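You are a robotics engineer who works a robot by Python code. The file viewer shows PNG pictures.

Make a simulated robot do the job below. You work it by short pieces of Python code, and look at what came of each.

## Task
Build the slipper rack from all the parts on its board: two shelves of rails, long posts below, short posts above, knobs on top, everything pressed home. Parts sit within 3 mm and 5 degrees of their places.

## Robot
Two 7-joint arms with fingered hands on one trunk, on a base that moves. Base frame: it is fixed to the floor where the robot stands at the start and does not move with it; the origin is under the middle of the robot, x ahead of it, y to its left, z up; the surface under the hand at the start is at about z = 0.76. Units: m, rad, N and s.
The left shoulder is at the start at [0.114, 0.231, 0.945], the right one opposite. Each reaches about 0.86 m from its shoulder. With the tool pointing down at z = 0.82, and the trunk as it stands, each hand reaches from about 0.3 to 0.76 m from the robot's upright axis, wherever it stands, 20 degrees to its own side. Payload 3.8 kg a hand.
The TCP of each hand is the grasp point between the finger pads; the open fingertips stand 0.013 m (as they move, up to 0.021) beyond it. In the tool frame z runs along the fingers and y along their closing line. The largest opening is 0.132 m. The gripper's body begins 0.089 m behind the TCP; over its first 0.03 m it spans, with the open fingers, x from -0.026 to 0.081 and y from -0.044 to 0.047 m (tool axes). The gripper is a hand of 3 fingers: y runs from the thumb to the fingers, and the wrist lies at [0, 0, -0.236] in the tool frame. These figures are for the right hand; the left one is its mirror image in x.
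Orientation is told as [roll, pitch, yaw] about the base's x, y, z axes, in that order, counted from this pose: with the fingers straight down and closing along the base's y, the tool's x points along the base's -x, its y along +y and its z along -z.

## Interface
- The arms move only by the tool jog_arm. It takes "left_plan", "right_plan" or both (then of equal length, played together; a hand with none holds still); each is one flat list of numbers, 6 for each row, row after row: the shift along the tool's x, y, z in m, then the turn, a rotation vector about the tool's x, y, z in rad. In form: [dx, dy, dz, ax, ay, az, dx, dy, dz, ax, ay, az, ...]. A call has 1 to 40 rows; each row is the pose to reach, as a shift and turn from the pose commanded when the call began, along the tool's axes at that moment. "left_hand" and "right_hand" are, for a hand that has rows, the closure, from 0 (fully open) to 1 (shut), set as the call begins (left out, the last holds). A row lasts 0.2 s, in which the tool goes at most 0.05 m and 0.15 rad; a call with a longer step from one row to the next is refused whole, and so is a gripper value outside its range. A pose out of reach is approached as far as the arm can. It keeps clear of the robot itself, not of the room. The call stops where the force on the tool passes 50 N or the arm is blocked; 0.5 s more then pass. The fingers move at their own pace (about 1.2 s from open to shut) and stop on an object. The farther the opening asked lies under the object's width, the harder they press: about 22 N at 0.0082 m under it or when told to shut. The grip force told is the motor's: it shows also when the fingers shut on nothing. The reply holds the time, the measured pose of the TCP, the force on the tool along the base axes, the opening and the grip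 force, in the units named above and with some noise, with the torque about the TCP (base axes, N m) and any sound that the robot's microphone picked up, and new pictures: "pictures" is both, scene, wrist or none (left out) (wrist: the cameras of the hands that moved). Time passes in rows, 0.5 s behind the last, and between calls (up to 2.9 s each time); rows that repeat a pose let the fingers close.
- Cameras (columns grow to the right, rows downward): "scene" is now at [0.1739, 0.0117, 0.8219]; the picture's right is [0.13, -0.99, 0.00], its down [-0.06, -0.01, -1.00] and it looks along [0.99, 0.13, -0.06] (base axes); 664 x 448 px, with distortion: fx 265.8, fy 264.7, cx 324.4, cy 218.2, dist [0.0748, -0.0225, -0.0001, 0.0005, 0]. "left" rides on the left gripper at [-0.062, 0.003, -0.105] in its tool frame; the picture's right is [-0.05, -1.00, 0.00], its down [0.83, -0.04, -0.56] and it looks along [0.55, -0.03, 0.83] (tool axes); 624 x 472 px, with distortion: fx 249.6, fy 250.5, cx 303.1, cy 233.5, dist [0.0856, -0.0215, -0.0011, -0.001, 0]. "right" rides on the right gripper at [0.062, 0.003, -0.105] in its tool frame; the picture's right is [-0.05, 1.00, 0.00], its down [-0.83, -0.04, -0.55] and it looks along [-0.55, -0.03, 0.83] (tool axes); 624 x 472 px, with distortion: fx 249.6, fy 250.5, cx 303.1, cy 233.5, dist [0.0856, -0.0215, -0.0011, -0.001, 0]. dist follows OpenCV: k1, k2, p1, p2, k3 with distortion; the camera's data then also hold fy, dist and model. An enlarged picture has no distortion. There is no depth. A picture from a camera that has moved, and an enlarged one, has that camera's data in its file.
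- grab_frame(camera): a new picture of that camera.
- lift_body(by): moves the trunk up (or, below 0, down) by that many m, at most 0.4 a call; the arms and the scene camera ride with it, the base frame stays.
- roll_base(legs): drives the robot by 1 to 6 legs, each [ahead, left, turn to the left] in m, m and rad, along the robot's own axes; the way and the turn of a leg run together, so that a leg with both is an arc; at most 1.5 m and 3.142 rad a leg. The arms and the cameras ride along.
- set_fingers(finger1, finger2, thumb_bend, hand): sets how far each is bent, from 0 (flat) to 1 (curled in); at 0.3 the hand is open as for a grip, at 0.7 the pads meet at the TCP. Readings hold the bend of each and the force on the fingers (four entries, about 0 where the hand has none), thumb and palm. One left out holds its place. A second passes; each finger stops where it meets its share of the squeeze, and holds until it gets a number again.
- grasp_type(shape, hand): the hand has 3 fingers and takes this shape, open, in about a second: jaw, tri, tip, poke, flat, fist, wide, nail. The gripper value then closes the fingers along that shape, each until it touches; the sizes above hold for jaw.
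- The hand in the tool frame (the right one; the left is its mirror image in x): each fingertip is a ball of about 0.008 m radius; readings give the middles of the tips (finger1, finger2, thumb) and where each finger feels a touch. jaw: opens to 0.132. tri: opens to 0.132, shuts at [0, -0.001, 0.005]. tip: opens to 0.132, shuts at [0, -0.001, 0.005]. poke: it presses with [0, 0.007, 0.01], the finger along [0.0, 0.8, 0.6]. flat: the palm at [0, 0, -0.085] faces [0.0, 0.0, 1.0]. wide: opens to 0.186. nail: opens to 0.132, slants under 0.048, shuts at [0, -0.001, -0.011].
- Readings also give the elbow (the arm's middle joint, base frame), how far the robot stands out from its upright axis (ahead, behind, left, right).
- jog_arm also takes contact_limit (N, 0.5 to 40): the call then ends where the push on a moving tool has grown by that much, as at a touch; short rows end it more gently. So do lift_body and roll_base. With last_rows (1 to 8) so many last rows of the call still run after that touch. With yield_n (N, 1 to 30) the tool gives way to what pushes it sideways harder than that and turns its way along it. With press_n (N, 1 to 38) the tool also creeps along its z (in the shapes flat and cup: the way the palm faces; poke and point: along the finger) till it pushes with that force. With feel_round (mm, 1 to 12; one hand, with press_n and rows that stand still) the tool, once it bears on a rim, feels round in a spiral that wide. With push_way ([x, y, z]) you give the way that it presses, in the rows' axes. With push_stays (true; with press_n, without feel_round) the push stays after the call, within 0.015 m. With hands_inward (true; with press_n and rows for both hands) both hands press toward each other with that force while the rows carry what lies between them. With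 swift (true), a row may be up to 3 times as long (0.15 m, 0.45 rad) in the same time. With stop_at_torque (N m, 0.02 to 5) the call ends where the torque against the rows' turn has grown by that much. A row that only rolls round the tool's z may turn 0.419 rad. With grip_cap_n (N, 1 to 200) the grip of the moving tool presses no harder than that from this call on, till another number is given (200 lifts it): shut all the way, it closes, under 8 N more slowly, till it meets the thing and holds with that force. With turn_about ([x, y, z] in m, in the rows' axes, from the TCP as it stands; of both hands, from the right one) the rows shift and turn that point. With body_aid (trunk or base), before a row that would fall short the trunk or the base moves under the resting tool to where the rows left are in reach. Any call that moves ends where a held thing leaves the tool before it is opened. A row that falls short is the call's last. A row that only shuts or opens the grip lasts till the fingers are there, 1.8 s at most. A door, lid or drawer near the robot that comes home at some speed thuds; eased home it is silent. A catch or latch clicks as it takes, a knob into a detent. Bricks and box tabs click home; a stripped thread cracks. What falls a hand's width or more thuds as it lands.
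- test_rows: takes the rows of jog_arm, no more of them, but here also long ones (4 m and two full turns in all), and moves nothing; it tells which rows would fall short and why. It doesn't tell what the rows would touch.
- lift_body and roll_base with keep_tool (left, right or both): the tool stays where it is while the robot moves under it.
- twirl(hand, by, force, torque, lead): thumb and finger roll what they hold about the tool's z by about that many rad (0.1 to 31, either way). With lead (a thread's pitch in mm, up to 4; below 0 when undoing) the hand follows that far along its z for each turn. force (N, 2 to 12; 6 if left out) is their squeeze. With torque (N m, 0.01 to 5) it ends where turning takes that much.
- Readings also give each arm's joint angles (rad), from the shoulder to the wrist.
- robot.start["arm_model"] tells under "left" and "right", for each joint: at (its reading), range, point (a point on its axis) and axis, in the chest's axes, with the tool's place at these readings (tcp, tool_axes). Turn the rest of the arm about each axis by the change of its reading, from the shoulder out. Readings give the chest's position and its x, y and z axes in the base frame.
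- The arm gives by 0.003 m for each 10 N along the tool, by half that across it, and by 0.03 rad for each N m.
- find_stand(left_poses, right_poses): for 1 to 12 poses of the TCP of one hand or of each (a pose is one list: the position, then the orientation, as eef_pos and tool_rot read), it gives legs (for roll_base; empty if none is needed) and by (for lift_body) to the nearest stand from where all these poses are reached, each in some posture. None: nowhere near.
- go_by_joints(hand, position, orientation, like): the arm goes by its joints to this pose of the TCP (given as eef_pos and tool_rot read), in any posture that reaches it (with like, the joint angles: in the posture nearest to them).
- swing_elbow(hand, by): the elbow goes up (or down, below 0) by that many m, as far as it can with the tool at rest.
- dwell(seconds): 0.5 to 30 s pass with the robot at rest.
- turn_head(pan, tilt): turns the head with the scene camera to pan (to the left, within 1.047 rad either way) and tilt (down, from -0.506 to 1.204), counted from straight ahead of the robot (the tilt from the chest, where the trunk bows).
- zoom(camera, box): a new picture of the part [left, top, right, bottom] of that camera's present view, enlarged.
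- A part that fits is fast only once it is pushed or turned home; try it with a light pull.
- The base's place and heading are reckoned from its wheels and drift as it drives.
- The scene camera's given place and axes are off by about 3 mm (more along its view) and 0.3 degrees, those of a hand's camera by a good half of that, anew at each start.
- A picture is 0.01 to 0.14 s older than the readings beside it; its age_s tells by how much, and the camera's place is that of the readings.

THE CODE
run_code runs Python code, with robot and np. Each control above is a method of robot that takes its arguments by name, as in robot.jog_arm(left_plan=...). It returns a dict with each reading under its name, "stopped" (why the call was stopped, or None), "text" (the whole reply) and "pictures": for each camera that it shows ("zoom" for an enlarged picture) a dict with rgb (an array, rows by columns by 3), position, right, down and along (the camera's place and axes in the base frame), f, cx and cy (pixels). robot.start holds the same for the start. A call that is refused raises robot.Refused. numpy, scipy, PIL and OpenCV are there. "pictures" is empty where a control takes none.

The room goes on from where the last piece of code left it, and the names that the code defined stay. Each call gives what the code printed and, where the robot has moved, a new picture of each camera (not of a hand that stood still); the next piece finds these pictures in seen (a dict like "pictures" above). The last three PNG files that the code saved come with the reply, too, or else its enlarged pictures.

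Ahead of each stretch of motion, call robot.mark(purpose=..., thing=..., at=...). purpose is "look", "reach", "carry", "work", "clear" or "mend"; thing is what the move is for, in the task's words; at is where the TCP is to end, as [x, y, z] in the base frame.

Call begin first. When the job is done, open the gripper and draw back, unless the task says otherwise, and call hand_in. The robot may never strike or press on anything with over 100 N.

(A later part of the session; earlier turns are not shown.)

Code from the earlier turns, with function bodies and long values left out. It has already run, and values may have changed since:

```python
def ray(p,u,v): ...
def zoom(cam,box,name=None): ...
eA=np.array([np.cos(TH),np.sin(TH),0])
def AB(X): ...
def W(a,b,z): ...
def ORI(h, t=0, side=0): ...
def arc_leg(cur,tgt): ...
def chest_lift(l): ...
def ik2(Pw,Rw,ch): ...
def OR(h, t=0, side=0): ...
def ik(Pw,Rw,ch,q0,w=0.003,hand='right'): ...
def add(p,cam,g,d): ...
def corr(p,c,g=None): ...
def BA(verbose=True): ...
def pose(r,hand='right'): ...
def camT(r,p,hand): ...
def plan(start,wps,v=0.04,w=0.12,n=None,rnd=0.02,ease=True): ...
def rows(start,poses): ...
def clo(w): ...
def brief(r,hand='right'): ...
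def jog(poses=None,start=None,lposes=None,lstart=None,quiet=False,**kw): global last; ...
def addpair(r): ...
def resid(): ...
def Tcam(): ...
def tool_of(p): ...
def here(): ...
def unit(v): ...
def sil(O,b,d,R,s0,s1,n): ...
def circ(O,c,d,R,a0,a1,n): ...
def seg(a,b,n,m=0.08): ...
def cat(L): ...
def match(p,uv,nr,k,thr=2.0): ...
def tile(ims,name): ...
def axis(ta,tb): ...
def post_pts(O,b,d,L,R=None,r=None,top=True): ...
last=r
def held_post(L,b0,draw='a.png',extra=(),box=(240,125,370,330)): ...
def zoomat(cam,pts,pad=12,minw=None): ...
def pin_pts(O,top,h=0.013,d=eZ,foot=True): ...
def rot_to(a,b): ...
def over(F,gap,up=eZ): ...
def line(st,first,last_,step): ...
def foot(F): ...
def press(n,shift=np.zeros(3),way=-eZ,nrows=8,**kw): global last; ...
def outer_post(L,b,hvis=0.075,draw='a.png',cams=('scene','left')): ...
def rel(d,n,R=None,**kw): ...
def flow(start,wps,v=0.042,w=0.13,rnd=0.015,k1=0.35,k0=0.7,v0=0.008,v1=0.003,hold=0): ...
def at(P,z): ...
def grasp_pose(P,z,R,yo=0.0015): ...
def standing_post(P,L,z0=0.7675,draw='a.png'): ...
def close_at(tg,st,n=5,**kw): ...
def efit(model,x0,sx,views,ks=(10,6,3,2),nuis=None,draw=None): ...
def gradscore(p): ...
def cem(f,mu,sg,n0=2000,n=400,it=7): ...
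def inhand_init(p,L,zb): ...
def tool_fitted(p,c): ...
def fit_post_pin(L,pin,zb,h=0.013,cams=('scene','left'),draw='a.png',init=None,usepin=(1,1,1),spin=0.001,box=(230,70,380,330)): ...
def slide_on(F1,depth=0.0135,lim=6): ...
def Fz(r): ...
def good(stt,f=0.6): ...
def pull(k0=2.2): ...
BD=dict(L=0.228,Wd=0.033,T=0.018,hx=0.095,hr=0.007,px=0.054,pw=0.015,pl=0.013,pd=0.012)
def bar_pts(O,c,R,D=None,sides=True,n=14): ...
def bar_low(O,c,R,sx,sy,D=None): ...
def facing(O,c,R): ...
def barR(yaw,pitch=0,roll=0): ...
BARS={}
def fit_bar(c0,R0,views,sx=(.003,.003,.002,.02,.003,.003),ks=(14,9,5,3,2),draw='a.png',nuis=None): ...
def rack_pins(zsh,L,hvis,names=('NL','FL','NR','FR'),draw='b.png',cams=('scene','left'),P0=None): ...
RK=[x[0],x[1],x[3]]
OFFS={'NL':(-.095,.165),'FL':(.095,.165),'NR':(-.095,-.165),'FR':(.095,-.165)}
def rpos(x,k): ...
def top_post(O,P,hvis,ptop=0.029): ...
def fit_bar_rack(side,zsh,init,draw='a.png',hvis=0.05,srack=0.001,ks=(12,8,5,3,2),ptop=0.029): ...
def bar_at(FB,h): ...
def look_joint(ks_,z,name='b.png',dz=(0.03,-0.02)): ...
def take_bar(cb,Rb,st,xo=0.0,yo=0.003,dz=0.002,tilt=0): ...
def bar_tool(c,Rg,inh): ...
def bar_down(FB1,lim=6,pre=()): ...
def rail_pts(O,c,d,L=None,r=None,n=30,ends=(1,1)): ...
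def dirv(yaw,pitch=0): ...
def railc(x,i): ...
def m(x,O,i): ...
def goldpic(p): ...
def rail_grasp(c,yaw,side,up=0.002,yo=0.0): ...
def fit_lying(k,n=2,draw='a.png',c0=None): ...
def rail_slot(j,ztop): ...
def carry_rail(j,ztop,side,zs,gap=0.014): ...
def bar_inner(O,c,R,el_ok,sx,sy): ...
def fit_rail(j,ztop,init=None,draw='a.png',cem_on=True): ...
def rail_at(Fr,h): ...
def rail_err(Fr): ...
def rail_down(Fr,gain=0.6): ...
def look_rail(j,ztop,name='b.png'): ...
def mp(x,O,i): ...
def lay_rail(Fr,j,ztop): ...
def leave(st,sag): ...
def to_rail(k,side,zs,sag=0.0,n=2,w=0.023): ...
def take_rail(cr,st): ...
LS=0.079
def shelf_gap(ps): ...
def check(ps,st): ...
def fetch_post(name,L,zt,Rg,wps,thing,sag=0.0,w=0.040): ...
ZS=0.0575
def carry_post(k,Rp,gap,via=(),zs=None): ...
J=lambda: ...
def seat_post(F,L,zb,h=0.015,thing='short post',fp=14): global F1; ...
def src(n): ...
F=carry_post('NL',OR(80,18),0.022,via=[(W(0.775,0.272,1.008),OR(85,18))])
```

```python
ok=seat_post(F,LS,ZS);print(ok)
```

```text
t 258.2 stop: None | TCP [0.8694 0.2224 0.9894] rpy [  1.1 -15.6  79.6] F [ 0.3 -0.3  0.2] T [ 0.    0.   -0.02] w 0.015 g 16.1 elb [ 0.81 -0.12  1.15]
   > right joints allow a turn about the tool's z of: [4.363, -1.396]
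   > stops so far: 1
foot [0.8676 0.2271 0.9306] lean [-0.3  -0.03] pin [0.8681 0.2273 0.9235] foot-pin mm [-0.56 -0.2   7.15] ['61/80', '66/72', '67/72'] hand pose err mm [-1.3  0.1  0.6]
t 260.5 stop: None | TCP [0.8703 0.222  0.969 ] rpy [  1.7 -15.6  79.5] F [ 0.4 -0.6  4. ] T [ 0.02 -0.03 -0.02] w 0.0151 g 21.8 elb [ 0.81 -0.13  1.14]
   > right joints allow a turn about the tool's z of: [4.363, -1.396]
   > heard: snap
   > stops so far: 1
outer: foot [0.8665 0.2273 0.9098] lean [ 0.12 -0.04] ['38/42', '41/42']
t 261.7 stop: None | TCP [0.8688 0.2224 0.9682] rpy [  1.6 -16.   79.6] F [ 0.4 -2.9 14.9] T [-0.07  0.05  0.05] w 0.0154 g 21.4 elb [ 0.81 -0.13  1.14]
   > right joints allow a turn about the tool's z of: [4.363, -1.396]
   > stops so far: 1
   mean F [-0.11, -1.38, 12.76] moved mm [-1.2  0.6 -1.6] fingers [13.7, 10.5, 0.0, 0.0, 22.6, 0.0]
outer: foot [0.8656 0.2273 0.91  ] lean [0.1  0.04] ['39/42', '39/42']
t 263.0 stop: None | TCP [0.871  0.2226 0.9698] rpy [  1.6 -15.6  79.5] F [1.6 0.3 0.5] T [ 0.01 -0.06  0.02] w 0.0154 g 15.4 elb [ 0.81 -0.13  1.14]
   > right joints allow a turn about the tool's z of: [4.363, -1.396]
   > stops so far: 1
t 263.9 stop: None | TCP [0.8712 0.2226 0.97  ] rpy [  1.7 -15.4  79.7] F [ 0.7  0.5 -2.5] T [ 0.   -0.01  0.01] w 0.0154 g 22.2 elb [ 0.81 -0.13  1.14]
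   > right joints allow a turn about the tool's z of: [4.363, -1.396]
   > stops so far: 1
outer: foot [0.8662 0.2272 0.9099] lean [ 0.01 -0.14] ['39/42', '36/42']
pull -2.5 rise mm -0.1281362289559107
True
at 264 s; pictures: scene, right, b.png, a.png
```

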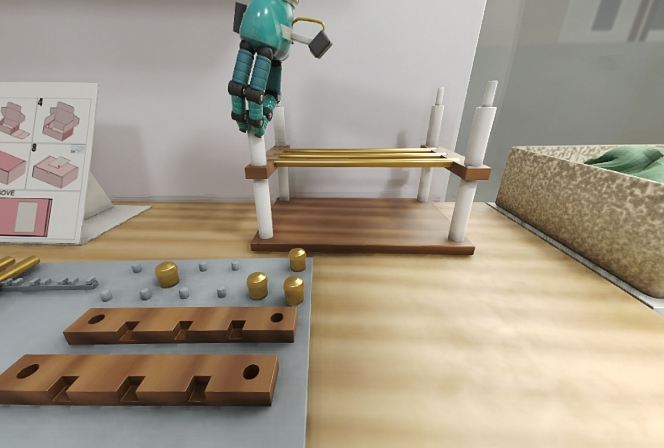

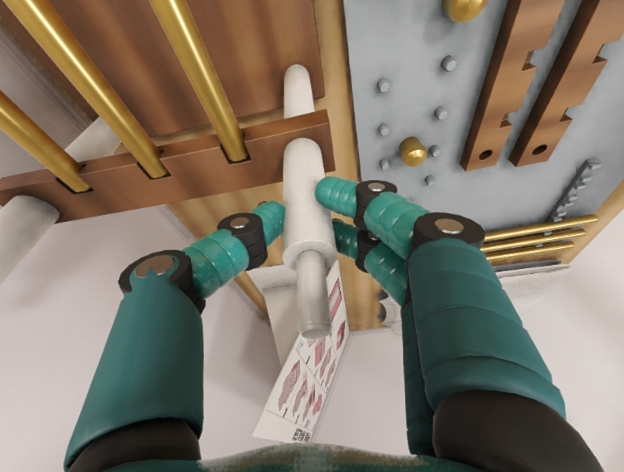

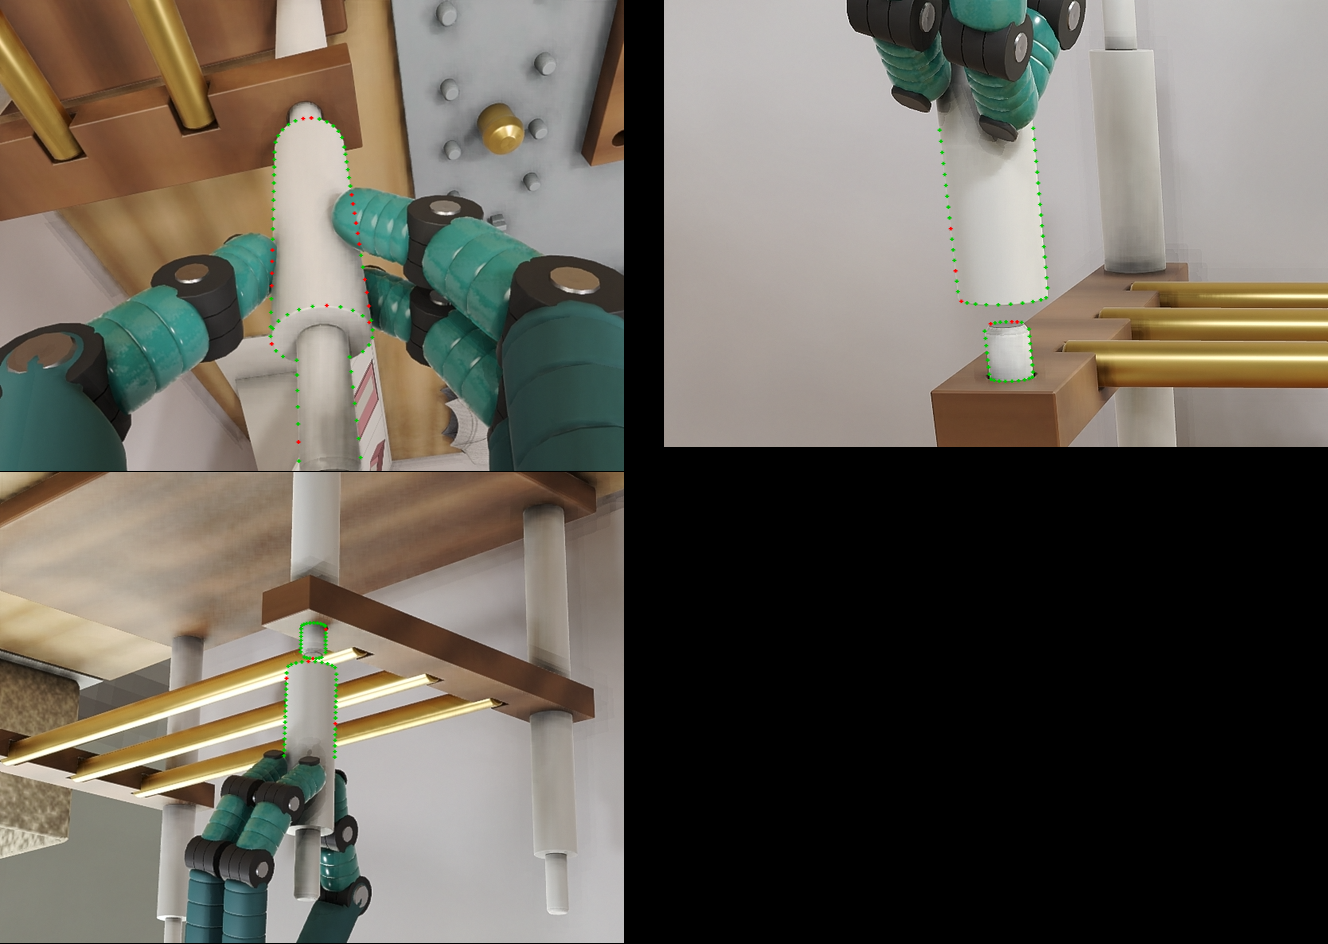

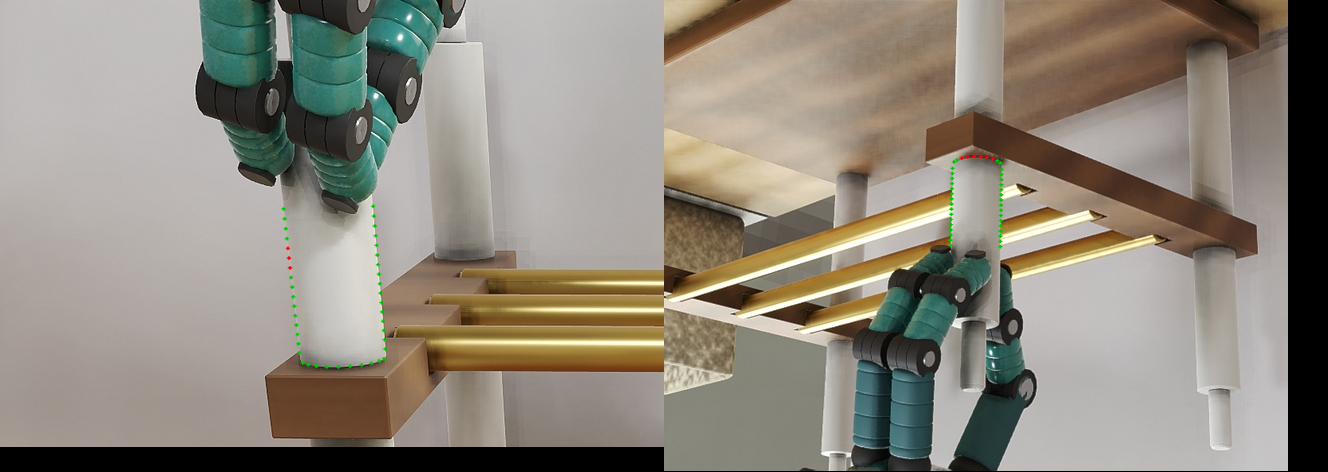

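```python
ps_=seen['scene'];o,d=ray(ps_,490,88);e=W(0.80,-0.06,1.06);print('elbow radius ~',np.linalg.norm(np.cross(e-o,d)))
c3,y3=BARS[3];print(AB(c3),np.degrees(y3))
st=here();s0,pre=leave(st,-0.0013)
Rh=OR(np.degrees(y3));hov=(at(c3,0.815)+Rh[:,1]*0.003,Rh)
ps=pre+flow(st,[(st[0]+W(-0.008,-0.055,0.03),st[1]),(W(0.77,0.19,0.99),OR(85,8)),(at(hov[0],0.885),Rh),hov],hold=1);check(ps,s0);print(len(ps))
# clearance of the tips to the near left post on the way out
pin=rpos(np.r_[RK[0],RK[1],1.0,RK[2]],'NL')
print([round(min(np.linalg.norm((p+R@np.array(t)-pin)[:2]) for t in([0,-0.029,0.004],[0.012,0.029,0.005],[-0.012,0.029,0.005]))-0.020,3) for p,R in ps[:10]])
```

```text
elbow radius ~ 0.05116449666496589
[0.6073 0.2748 0.7848] 89.9607251292529
19
[np.float64(0.008), np.float64(0.008), np.float64(0.007), np.float64(0.008), np.float64(0.02), np.float64(0.036), np.float64(0.046), np.float64(0.071), np.float64(0.099), np.float64(0.131)]
at 264 s; pictures: scene
```

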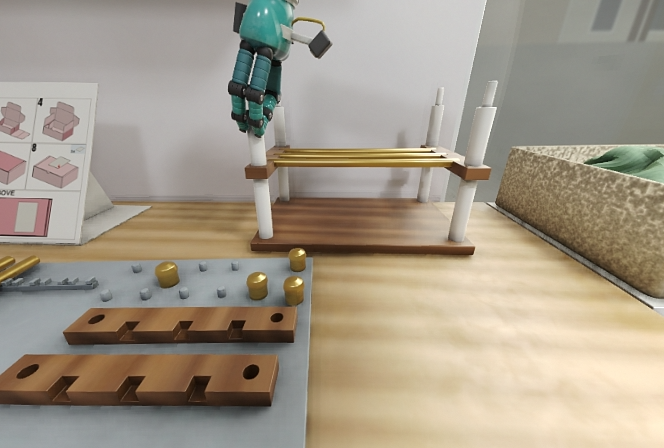

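```python
robot.mark(purpose='reach',thing='side bar of the upper shelf',at=list(at(c3,0.783)))
r=jog(ps,s0,right_hand=clo(0.043));addpair(r)
p=zoom('right',[170,0,450,380]);cb,Rb,_=fit_bar(c3,barR(y3),[(p,'right')],nuis=(1e-6,1e-6),ks=(20,12,7,4,2))
print(tool_of(p)[1].T@(cb-tool_of(p)[0]))
am=robot.start['arm_model']['right'];print(am)
```

```text
t 268.6 stop: None | TCP [0.6035 0.2745 0.8172] rpy [ 0.1  0.2 90.1] F [ 0.6  0.2 -0.8] T [0.04 0.   0.  ] w 0.0428 g 0.2 elb [0.78 0.03 1.06]
   > right joints allow a turn about the tool's z of: [4.014, -2.094]
   > stops so far: 1
bar [0.6075 0.2747 0.7852] yaw 89.86 pitch,roll [ 0.05 -0.01] ['83/113']
[ 0.0012 -0.0034  0.0309]
{'at': [2.67925, 1.25856, -1.25716, 1.66155, 2.1218, -2.0101, -0.43022], 'range': [[-1.15192, 2.96706], [-0.40143, 2.56563], [-2.56563, 2.56563], [0.03491, 2.51327], [-2.86234, 2.86234], [-2.00713, 2.00713], [-3.00197, 3.00197]], 'point': [[0.02, -0.1739, 0.0], [0.0291, -0.2315, 0.0369], [0.0539, -0.2924, 0.1078], [0.1139, -0.4118, 0.2921], [0.1261, -0.3499, 0.3694], [0.1357, -0.1835, 0.484], [0.1687, -0.1835, 0.44]], 'axis': [[0.0, -0.9553, 0.2955], [0.895, -0.1318, -0.4261], [0.2564, -0.6298, 0.7332], [-0.964, -0.1108, 0.2418], [0.0475, 0.8227, 0.5665], [0.7276, -0.4171, 0.5446], [0.5992, -0.0002, -0.8006]], 'slides': [False, False, False, False, False, False, False], 'tcp': [0.2773, -0.1835, 0.2948], 'tool_axes': [[-0.8006, -0.0001, -0.5992], [0.0001, 1.0, -0.0002], [0.5992, -0.0002, -0.8006]]}
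at 269 s; pictures: scene, right, a.png
```

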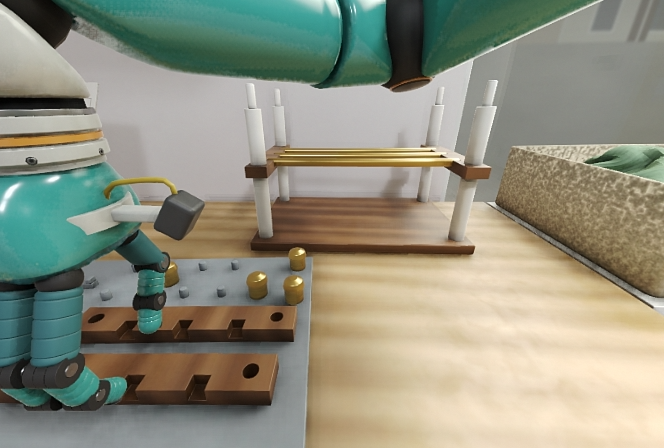

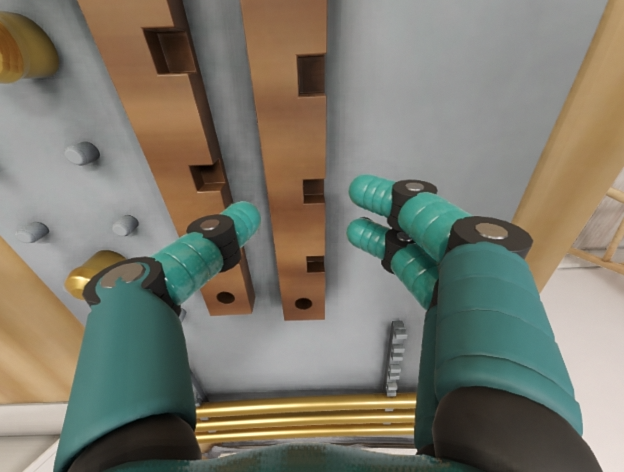

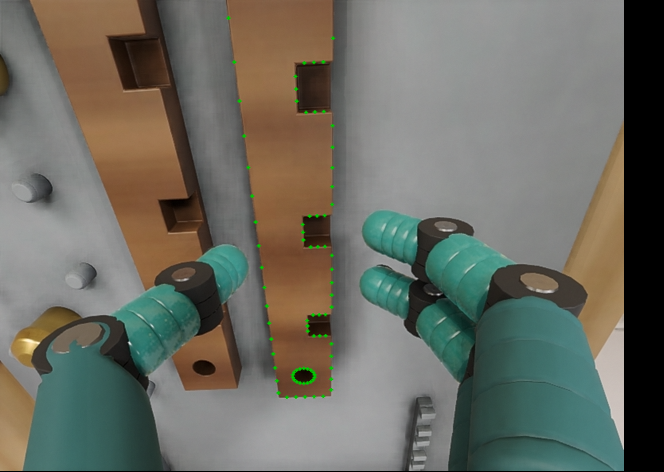

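```python
inh=take_bar(cb,Rb,tool_of(p),xo=0.0,yo=0.003,dz=0.002,tilt=0);print(inh)
```

```text
t 270.5 stop: None | TCP [0.6053 0.2737 0.7827] rpy [ 0.1  0.2 90.1] F [-0.1 -0.5 -0.2] T [ 0.02 -0.    0.  ] w 0.0428 g 0.1 elb [0.78 0.03 1.04]
   > right joints allow a turn about the tool's z of: [4.014, -2.094]
   > stops so far: 1
bar [0.6066 0.2752 0.7866] yaw 89.96 pitch,roll [ 0.13 -0.03] ['78/113']
bar in tool [-0.0005 -0.0023 -0.0028] [0.1, 0.0, 0.1, 0.1, 0.1, 0.0]
t 272.0 stop: None | TCP [0.6073 0.2726 0.7818] rpy [ 0.1  0.2 90. ] F [ 0.1 -0.7 -0.2] T [-0.02  0.02  0.  ] w 0.0303 g 22.5 elb [0.78 0.03 1.04]
   > right joints allow a turn about the tool's z of: [4.014, -2.094]
   > stops so far: 1
   tips [[0.0118, 0.0198, 0.0055], [-0.0115, 0.0192, 0.0052], [-0.0001, -0.0255, 0.0036]] [9.6, 9.8, 0.1, 0.1, 19.4, 0.2]
(array([-0.0005,  0.0015, -0.0028]), array([[-1.    , -0.0042,  0.0034],
       [-0.0041,  1.    ,  0.0021],
       [-0.0034,  0.0021, -1.    ]]))
at 272 s; pictures: scene, right, c.png
```

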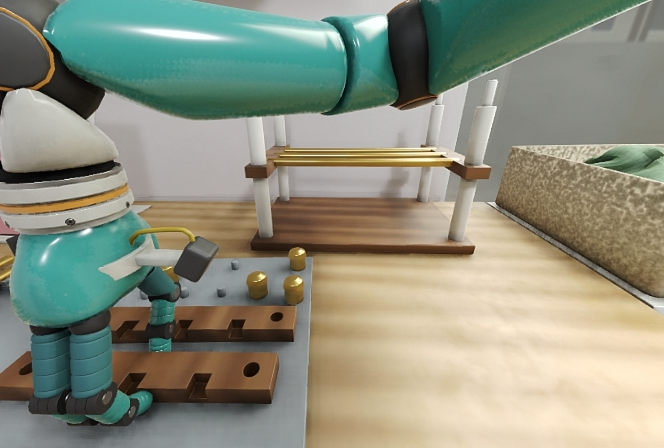

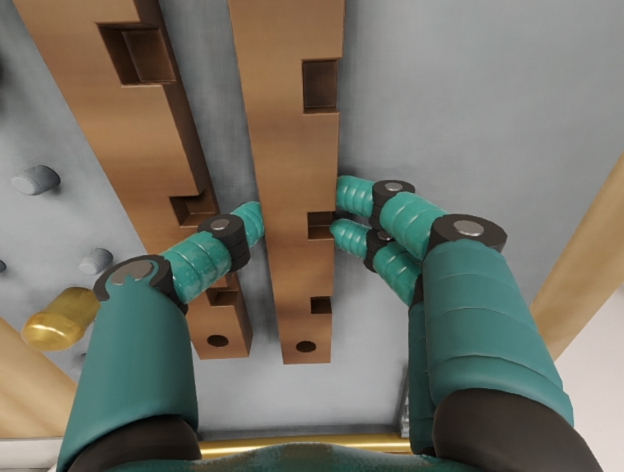

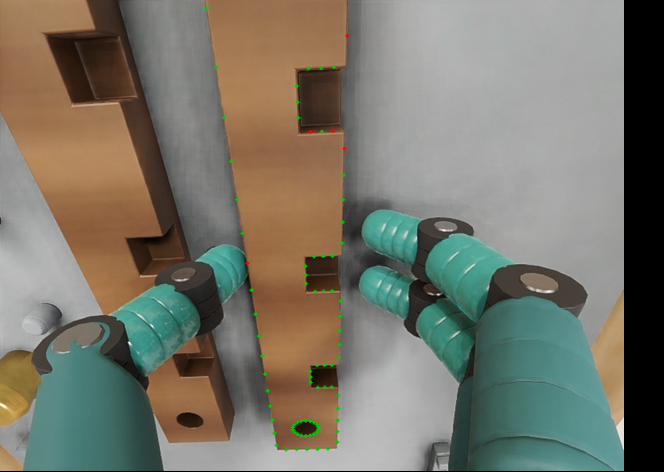

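```python
ZSH2=0.9885;ZT2=ZSH2+BD['T'];ZP2=1.021
inh=(np.array([inh[0][0],-0.003,inh[0][2]]),inh[1])
def post_gap(X,top=ZP2):
    g=9
    for k in OFFS:
        P=rpos(np.r_[RK[0],RK[1],0,RK[2]],k);dr=np.maximum(np.linalg.norm((X-P)[:,:2],axis=1)-0.012,0);dz=np.maximum(X[:,2]-top,0);g=min(g,np.hypot(dr,dz).min())
    return g
def bar_cloud(pose_,inh):
    c=pose_[0]+pose_[1]@inh[0];R=pose_[1]@inh[1]
    return np.array([c+R@np.array([x,y,-BD['T']]) for x in np.linspace(-.115,.115,24) for y in(-.017,0,.017)])
st=here();cR=rpos(np.r_[RK[0],RK[1],ZT2+0.046,RK[2]],(0,-0.165));tg=bar_tool(cR,barR(RK[2]),inh)
ps=flow(st,[(at(st[0],0.86),st[1]),(W(0.685,0.19,1.04),OR(68)),(W(0.80,0.02,1.078),OR(28)),(at(tg[0],1.072)-0.02*eA,tg[1]),tg],hold=1,rnd=0.018);check(ps,st)
print(len(ps),[round(post_gap(bar_cloud(q,inh)),3) for q in ps])
head=W(0.449,0.112,1.003);print([round(np.linalg.norm(bar_cloud(q,inh)-head,axis=1).min(),2) for q in ps])
assert min(post_gap(bar_cloud(q,inh)) for q in ps)>0.012
robot.mark(purpose='carry',thing='side bar of the upper shelf',at=list(at(tg[0],1.003)))
r=jog(ps,st);addpair(r);print(r['right_fingertips'],r['right_finger forces'])
FB=fit_bar_rack('R',ZSH2,inh)
```

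```text
24 [np.float64(0.227), np.float64(0.227), np.float64(0.227), np.float64(0.224), np.float64(0.21), np.float64(0.192), np.float64(0.17), np.float64(0.146), np.float64(0.111), np.float64(0.068), np.float64(0.048), np.float64(0.058), np.float64(0.088), np.float64(0.118), np.float64(0.082), np.float64(0.054), np.float64(0.039), np.float64(0.037), np.float64(0.033), np.float64(0.026), np.float64(0.019), np.float64(0.015), np.float64(0.014), np.float64(0.014)]
[np.float64(0.27), np.float64(0.26), np.float64(0.24), np.float64(0.22), np.float64(0.19), np.float64(0.18), np.float64(0.17), np.float64(0.17), np.float64(0.19), np.float64(0.2), np.float64(0.22), np.float64(0.24), np.float64(0.26), np.float64(0.28), np.float64(0.31), np.float64(0.34), np.float64(0.38), np.float64(0.4), np.float64(0.42), np.float64(0.43), np.float64(0.44), np.float64(0.44), np.float64(0.44), np.float64(0.44)]
t 277.1 stop: None | TCP [ 0.9561 -0.1041  1.0484] rpy [ 0.1  0.1 -0.3] F [-0.3  0.8 -2. ] T [ 0.03  0.01 -0.01] w 0.0303 g 21.7 elb [ 0.73 -0.29  1.24]
   > right joints allow a turn about the tool's z of: [3.665, -2.094]
   > stops so far: 1
[[0.0118, 0.0198, 0.0055], [-0.0115, 0.0192, 0.0052], [-0.0001, -0.0255, 0.0036]] [9.9, 10.0, 0.1, 0.0, 19.8, 0.2]
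bar [ 0.9566 -0.104   1.0522] yaw -0.53 pitch,roll [ 0.42 -0.45] ['79/113']
hole(bottom)-shoulder mm: near [-2.32 -0.73 44.58] far [-2.33 -1.1  45.6 ] roll -0.35 ['79/113', '142/152', '136/152'] hand err [-0.9  0.5  0. ]
  rack [ 0.9614  0.0613  0.9896 -0.0087] sd mm [0.77 0.66 0.62]
at 277 s; pictures: scene, right, a.png
```

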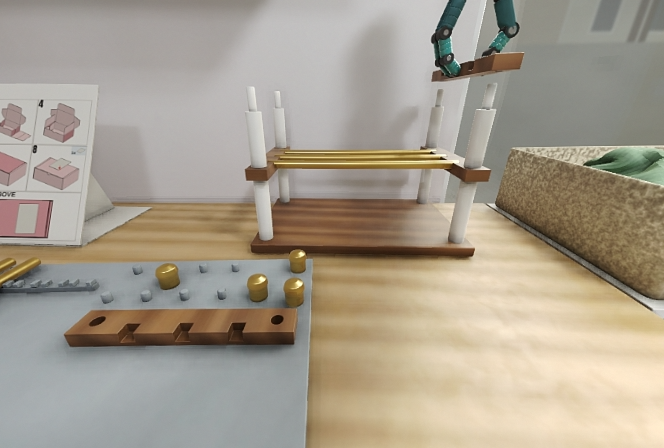

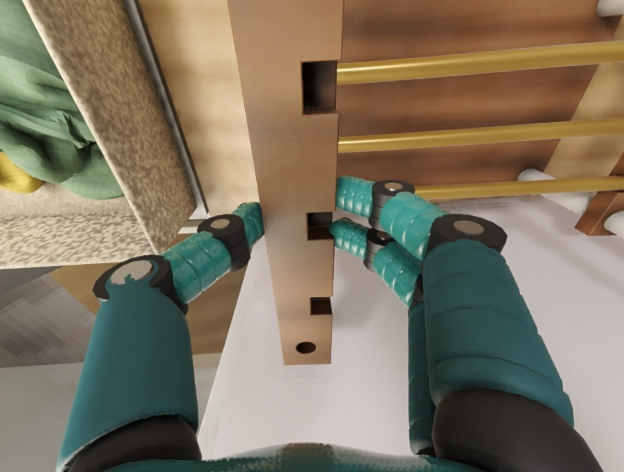

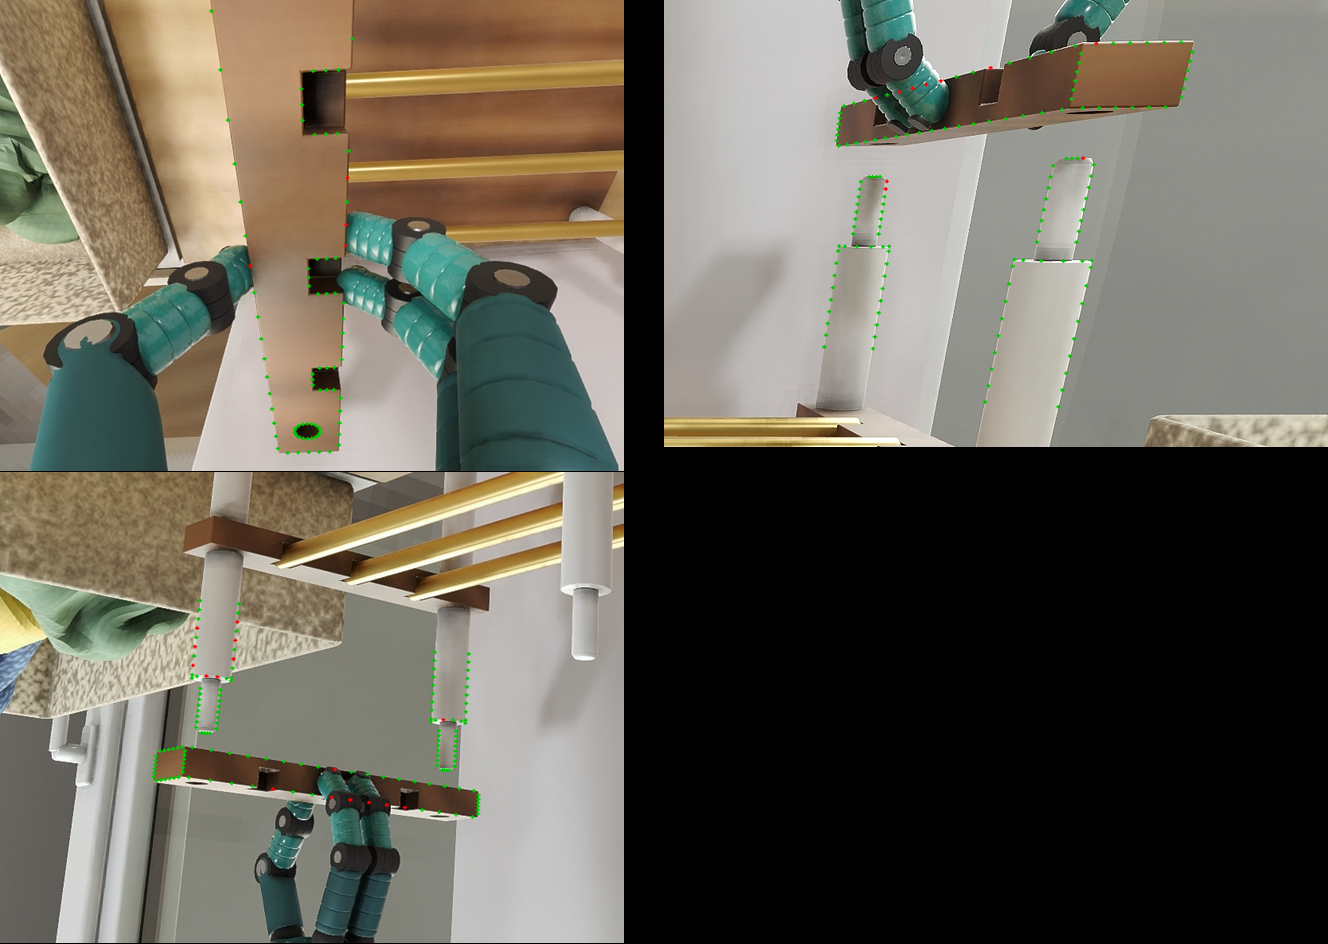

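```python
robot.mark(purpose='work',thing='side bar of the upper shelf',at=list(bar_at(FB,0)[0]))
r=bar_down(FB,pre=(0.041,0.038,0.037));addpair(r);print(r['right_fingertips'],r['right_finger forces'])
FB2=fit_bar_rack('R',ZSH2,FB['inh'],ptop=0.029)
```

```text
t 280.7 stop: None | TCP [ 0.9576 -0.1029  1.0038] rpy [ 0.6  0.1 -0.3] F [ 1.   0.1 -0.8] T [ 0.02  0.02 -0.01] w 0.0303 g 22.0 elb [ 0.72 -0.29  1.23]
   > right joints allow a turn about the tool's z of: [3.665, -2.094]
   > stops so far: 1
[[0.0118, 0.0198, 0.0055], [-0.0115, 0.0192, 0.0052], [-0.0001, -0.0255, 0.0036]] [10.1, 10.0, 0.0, 0.1, 20.0, 0.0]
bar [ 0.9581 -0.1042  1.0075] yaw -0.49 pitch,roll [ 0.32 -0.3 ] ['70/113']
hole(bottom)-shoulder mm: near [-0.47  0.46 -0.23] far [-0.47  0.1   0.25] roll -0.15 ['70/113', '112/152', '112/152'] hand err [-1.4 -0.6  0.6]
  rack [ 0.9614  0.061   0.9893 -0.0086] sd mm [0.76 0.65 0.63]
at 281 s; pictures: scene, right, a.png
```

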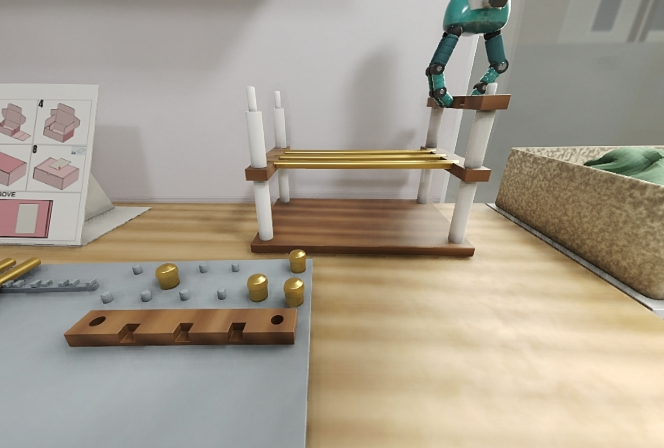

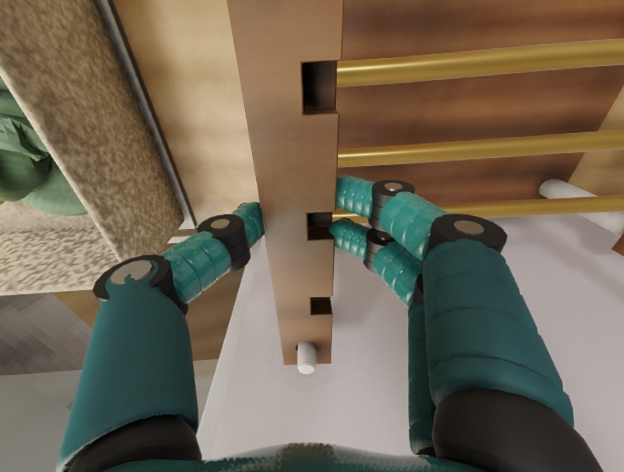

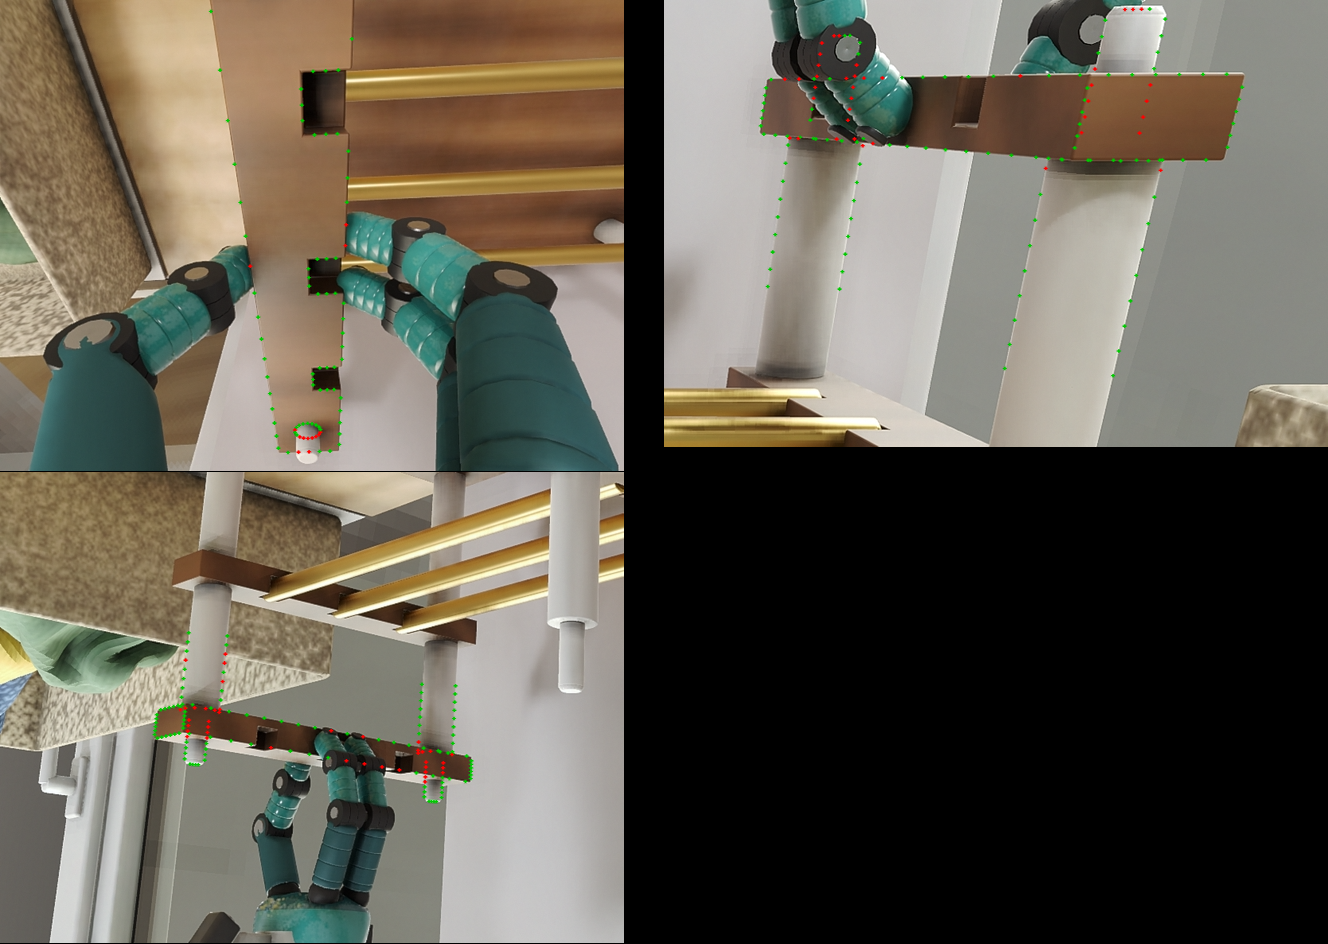

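```python
r=press(12,nrows=5);print(r['right_fingertips'])
look_joint(['NR','FR'],ZSH2)
c4,y4=BARS[4];print(AB(c4),np.degrees(y4))
```

```text
t 281.9 stop: None | TCP [ 0.9577 -0.1017  1.0023] rpy [ 0.7 -0.2 -0.5] F [ 0.2 -0.6 11.7] T [-0.07  0.05  0.05] w 0.0305 g 22.6 elb [ 0.73 -0.29  1.24]
   > right joints allow a turn about the tool's z of: [3.665, -2.094]
   > stops so far: 1
   mean F [-0.01, -0.48, 9.07] moved mm [ 1.3  1.2 -1.6] fingers [11.7, 11.4, 0.0, 0.0, 23.8, 0.0]
[[0.0118, 0.0198, 0.0055], [-0.0115, 0.0192, 0.0052], [-0.0001, -0.0255, 0.0036]]
[0.6677 0.2646 0.7848] 90.99379633427479
at 282 s; pictures: scene, b.png
```

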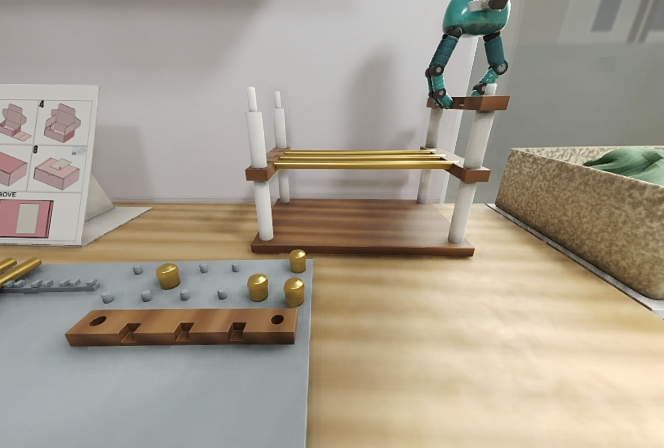

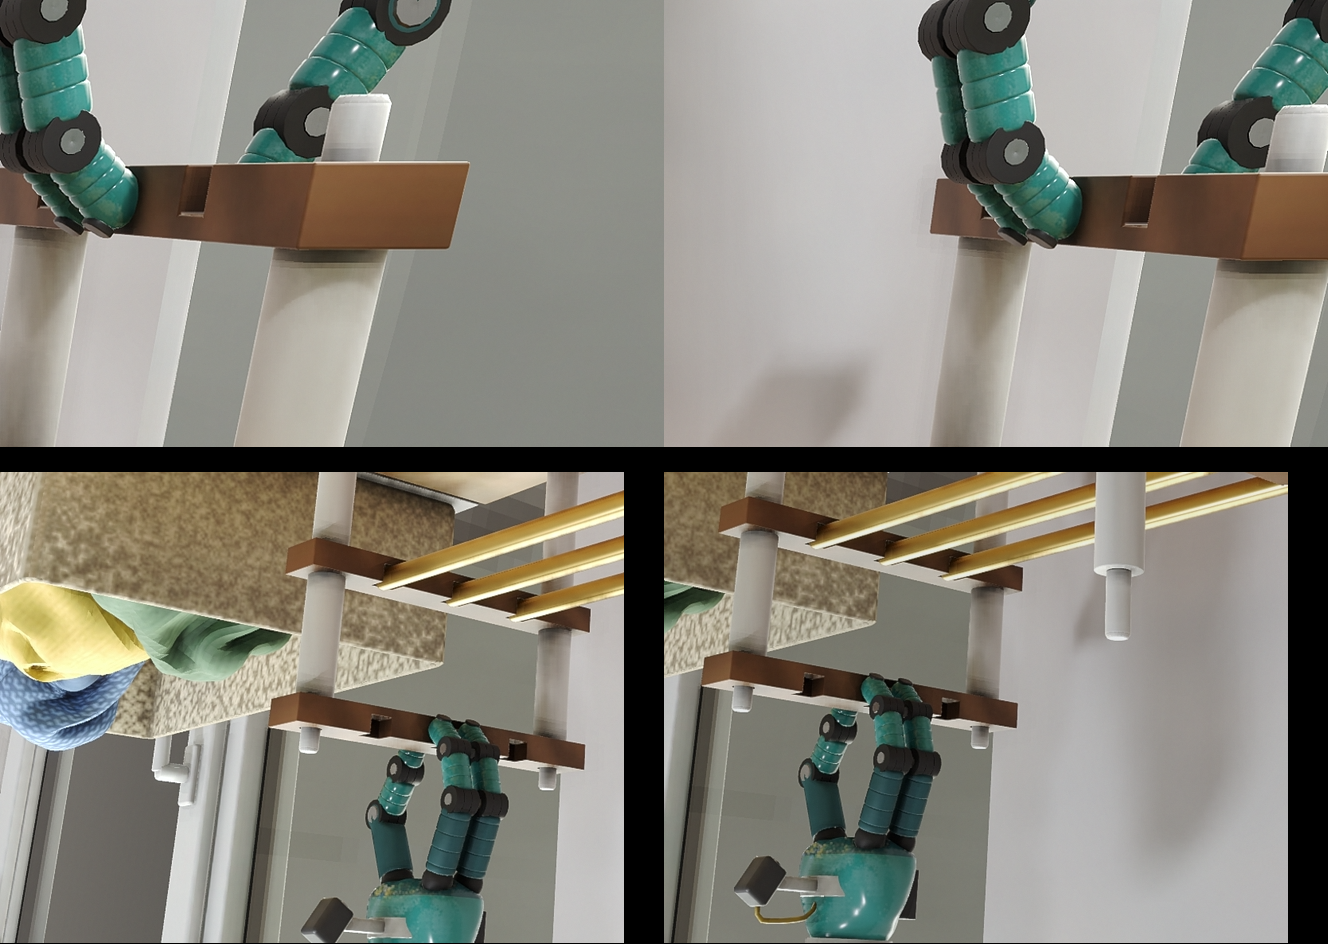

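```python
st=here();s0,pre=leave(st,0.0055)
h4=np.degrees(y4)-180;Rh=OR(h4,10);ex=W(np.cos(np.radians(h4)),np.sin(np.radians(h4)),0)
hov=(at(c4-ex*0.0275,0.810)+Rh[:,1]*0.001-Rh[:,2]*0.005,Rh)
ps=pre+flow(st,[(at(st[0],1.055),st[1]),(W(0.80,0.08,1.05),OR(-38,4)),(at(hov[0],0.90)+W(0.015,-0.015,0),Rh),hov],hold=1,rnd=0.016);check(ps,s0)
tipc=lambda q,w:np.array([q[0]+q[1]@np.array(t) for t in([0,-w/2-0.008,0.016],[0.012,w/2+0.008,0.016],[-0.012,w/2+0.008,0.016])])
print(len(ps),[round(post_gap(tipc(q,0.043)),3) for q in ps]);print([AB(q[0]).round(3).tolist() for q in ps[:10]])
robot.mark(purpose='reach',thing='side bar of the upper shelf',at=list(at(hov[0],0.784)))
r=jog(ps,s0,right_hand=clo(0.044));addpair(r)
p=zoom('right',[170,0,450,380]);cb,Rb,_=fit_bar(c4,barR(y4),[(p,'right')],nuis=(1e-6,1e-6),ks=(20,12,7,4,2))
print(tool_of(p)[1].T@(cb-tool_of(p)[0]))
```

```text
25 [np.float64(0.075), np.float64(0.075), np.float64(0.075), np.float64(0.075), np.float64(0.075), np.float64(0.053), np.float64(0.039), np.float64(0.058), np.float64(0.094), np.float64(0.134), np.float64(0.113), np.float64(0.099), np.float64(0.093), np.float64(0.092), np.float64(0.099), np.float64(0.114), np.float64(0.133), np.float64(0.151), np.float64(0.157), np.float64(0.16), np.float64(0.163), np.float64(0.164), np.float64(0.165), np.float64(0.165), np.float64(0.165)]
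[[0.958, -0.102, 1.001], [0.958, -0.102, 1.002], [0.958, -0.102, 1.01], [0.958, -0.102, 1.024], [0.955, -0.098, 1.047], [0.931, -0.07, 1.054], [0.903, -0.038, 1.053], [0.876, -0.007, 1.052], [0.848, 0.025, 1.052], [0.82, 0.057, 1.051]]
t 287.1 stop: None | TCP [0.6649 0.2902 0.8163] rpy [ -0.5 -10.  -88.7] F [ 0.5 -0.4 -0.4] T [-0.01 -0.    0.03] w 0.0447 g 0.0 elb [0.78 0.06 1.09]
   > right joints allow a turn about the tool's z of: [0.873, -4.887]
   > stops so far: 1
bar [0.6697 0.2645 0.7861] yaw 90.62 pitch,roll [-0.09 -0.  ] ['100/113']
[-0.0218  0.0046  0.034 ]
at 287 s; pictures: scene, right, a.png
```

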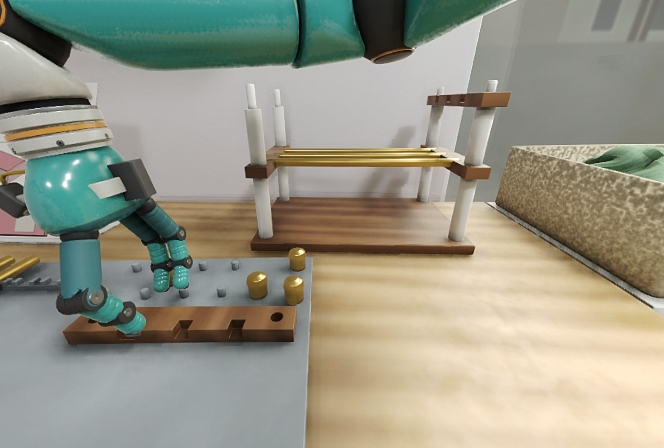

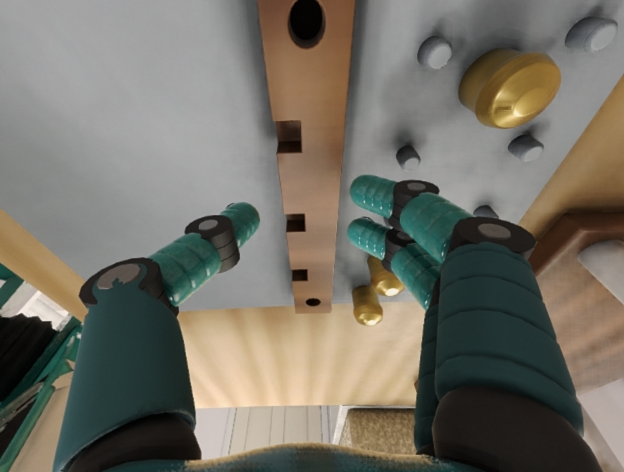

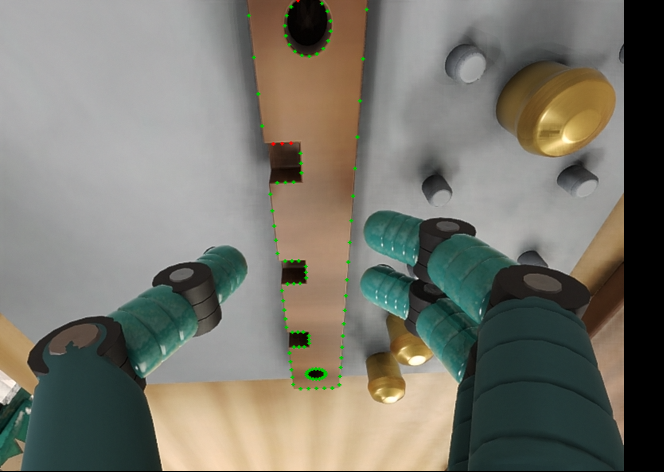

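```python
inh=take_bar(cb,Rb,tool_of(p),xo=0.0275,yo=0.001,dz=0.0012,tilt=10);print(inh)
tp=np.array(last['right_fingertips']);ymid=(tp[:2,1].mean()+tp[2,1])/2;print(ymid)
```

```text
t 288.9 stop: None | TCP [0.6714 0.2935 0.786 ] rpy [  0.2 -10.1 -89.4] F [ 0.8 -0.7  0.7] T [ 0.02 -0.02 -0.03] w 0.0447 g 0.0 elb [0.77 0.06 1.07]
   > right joints allow a turn about the tool's z of: [1.047, -4.887]
   > stops so far: 1
bar [0.6688 0.2647 0.7865] yaw 90.65 pitch,roll [-0.1  -0.01] ['96/113']
bar in tool [-0.0283 -0.0018  0.0059] [0.0, 0.0, 0.1, 0.1, 0.1, 0.0]
t 290.3 stop: None | TCP [0.6693 0.2923 0.7846] rpy [  0.1 -10.1 -89.4] F [0.4 0.5 0.1] T [0.   0.   0.02] w 0.0305 g 21.9 elb [0.77 0.06 1.07]
   > right joints allow a turn about the tool's z of: [1.047, -4.887]
   > stops so far: 1
   tips [[0.0112, 0.0217, 0.0053], [-0.0118, 0.0222, 0.0048], [0.0002, -0.0244, 0.0032]] [8.8, 9.9, 0.0, 0.1, 18.8, 0.0]
(array([-0.0283,  0.0015,  0.0059]), array([[ 0.9849, -0.0001, -0.173 ],
       [ 0.    , -1.    ,  0.0007],
       [-0.173 , -0.0007, -0.9849]]))
-0.0012250000000000004
at 290 s; pictures: scene, right, c.png
```

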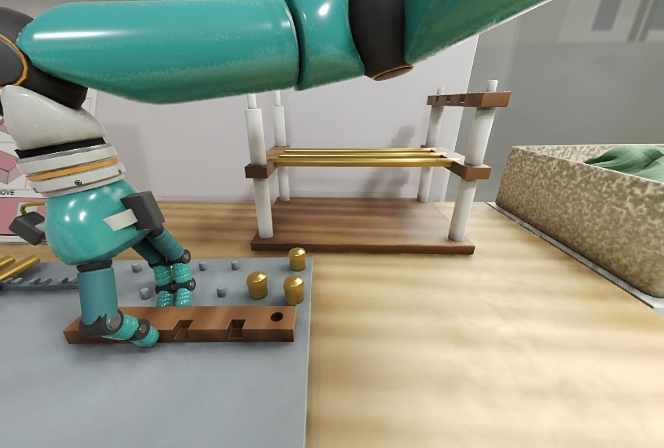

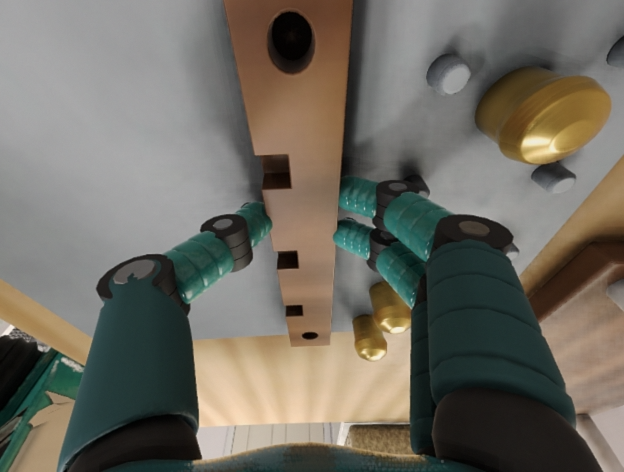

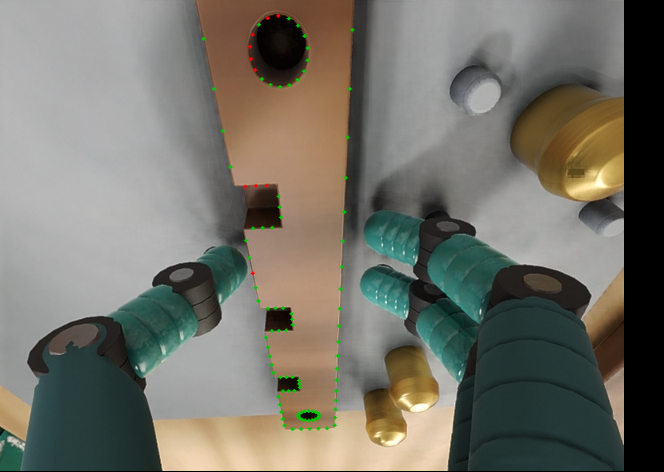

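```python
ZSH2=0.9893;ZT2=ZSH2+BD['T'];ZP2=ZSH2+0.032
inh=(np.array([inh[0][0],ymid,inh[0][2]]),inh[1])
st=here();cL=rpos(np.r_[RK[0],RK[1],ZT2+0.037,RK[2]],(0,0.165+0.033));tg=bar_tool(cL,barR(RK[2]+np.pi),inh);print(AB(tg[0]))
ps=flow(st,[(at(st[0],0.86),st[1]),(W(0.675,0.30,1.0),OR(-62,10)),(W(0.73,0.295,1.065),OR(-22,10)),(W(0.845,0.27,1.06),tg[1]),tg],hold=1,rnd=0.016);check(ps,st)
cl=lambda q:np.r_[bar_cloud(q,inh),tipc(q,0.033)]
def post_gap2(X):
    g=9
    for k in OFFS:
        P=rpos(np.r_[RK[0],RK[1],0,RK[2]],k);d=np.linalg.norm((X-P)[:,:2],axis=1)
        for r_,top in((0.012,ZSH2),(0.006,ZP2)): g=min(g,np.hypot(np.maximum(d-r_,0),np.maximum(X[:,2]-top,0)).min())
    return g
print(len(ps),[round(float(post_gap2(cl(q))),3) for q in ps]);print([round(float(shelf_gap([q])),3) for q in ps])
print([round(float(np.linalg.norm(bar_cloud(q,inh)-head,axis=1).min()),2) for q in ps])
```

```text
[0.9339 0.2608 1.0448]
Traceback (most recent call last):
  File "code104", line 4, in <module>
    ps=flow(st,[(at(st[0],0.86),st[1]),(W(0.675,0.30,1.0),OR(-62,10)),(W(0.73,0.295,1.065),OR(-22,10)),(W(0.845,0.27,1.06),tg[1]),tg],hold=1,rnd=0.016);check(ps,st)
                                                                                                                                                        ~~~~~^^^^^^^
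  File "code82", line 12, in check
    if g<0.014: raise RuntimeError('shelf gap %.3f'%g)
                ^^^^^^^^^^^^^^^^^^^^^^^^^^^^^^^^^^^^^^
RuntimeError: shelf gap 0.012
at 290 s; pictures: scene
```

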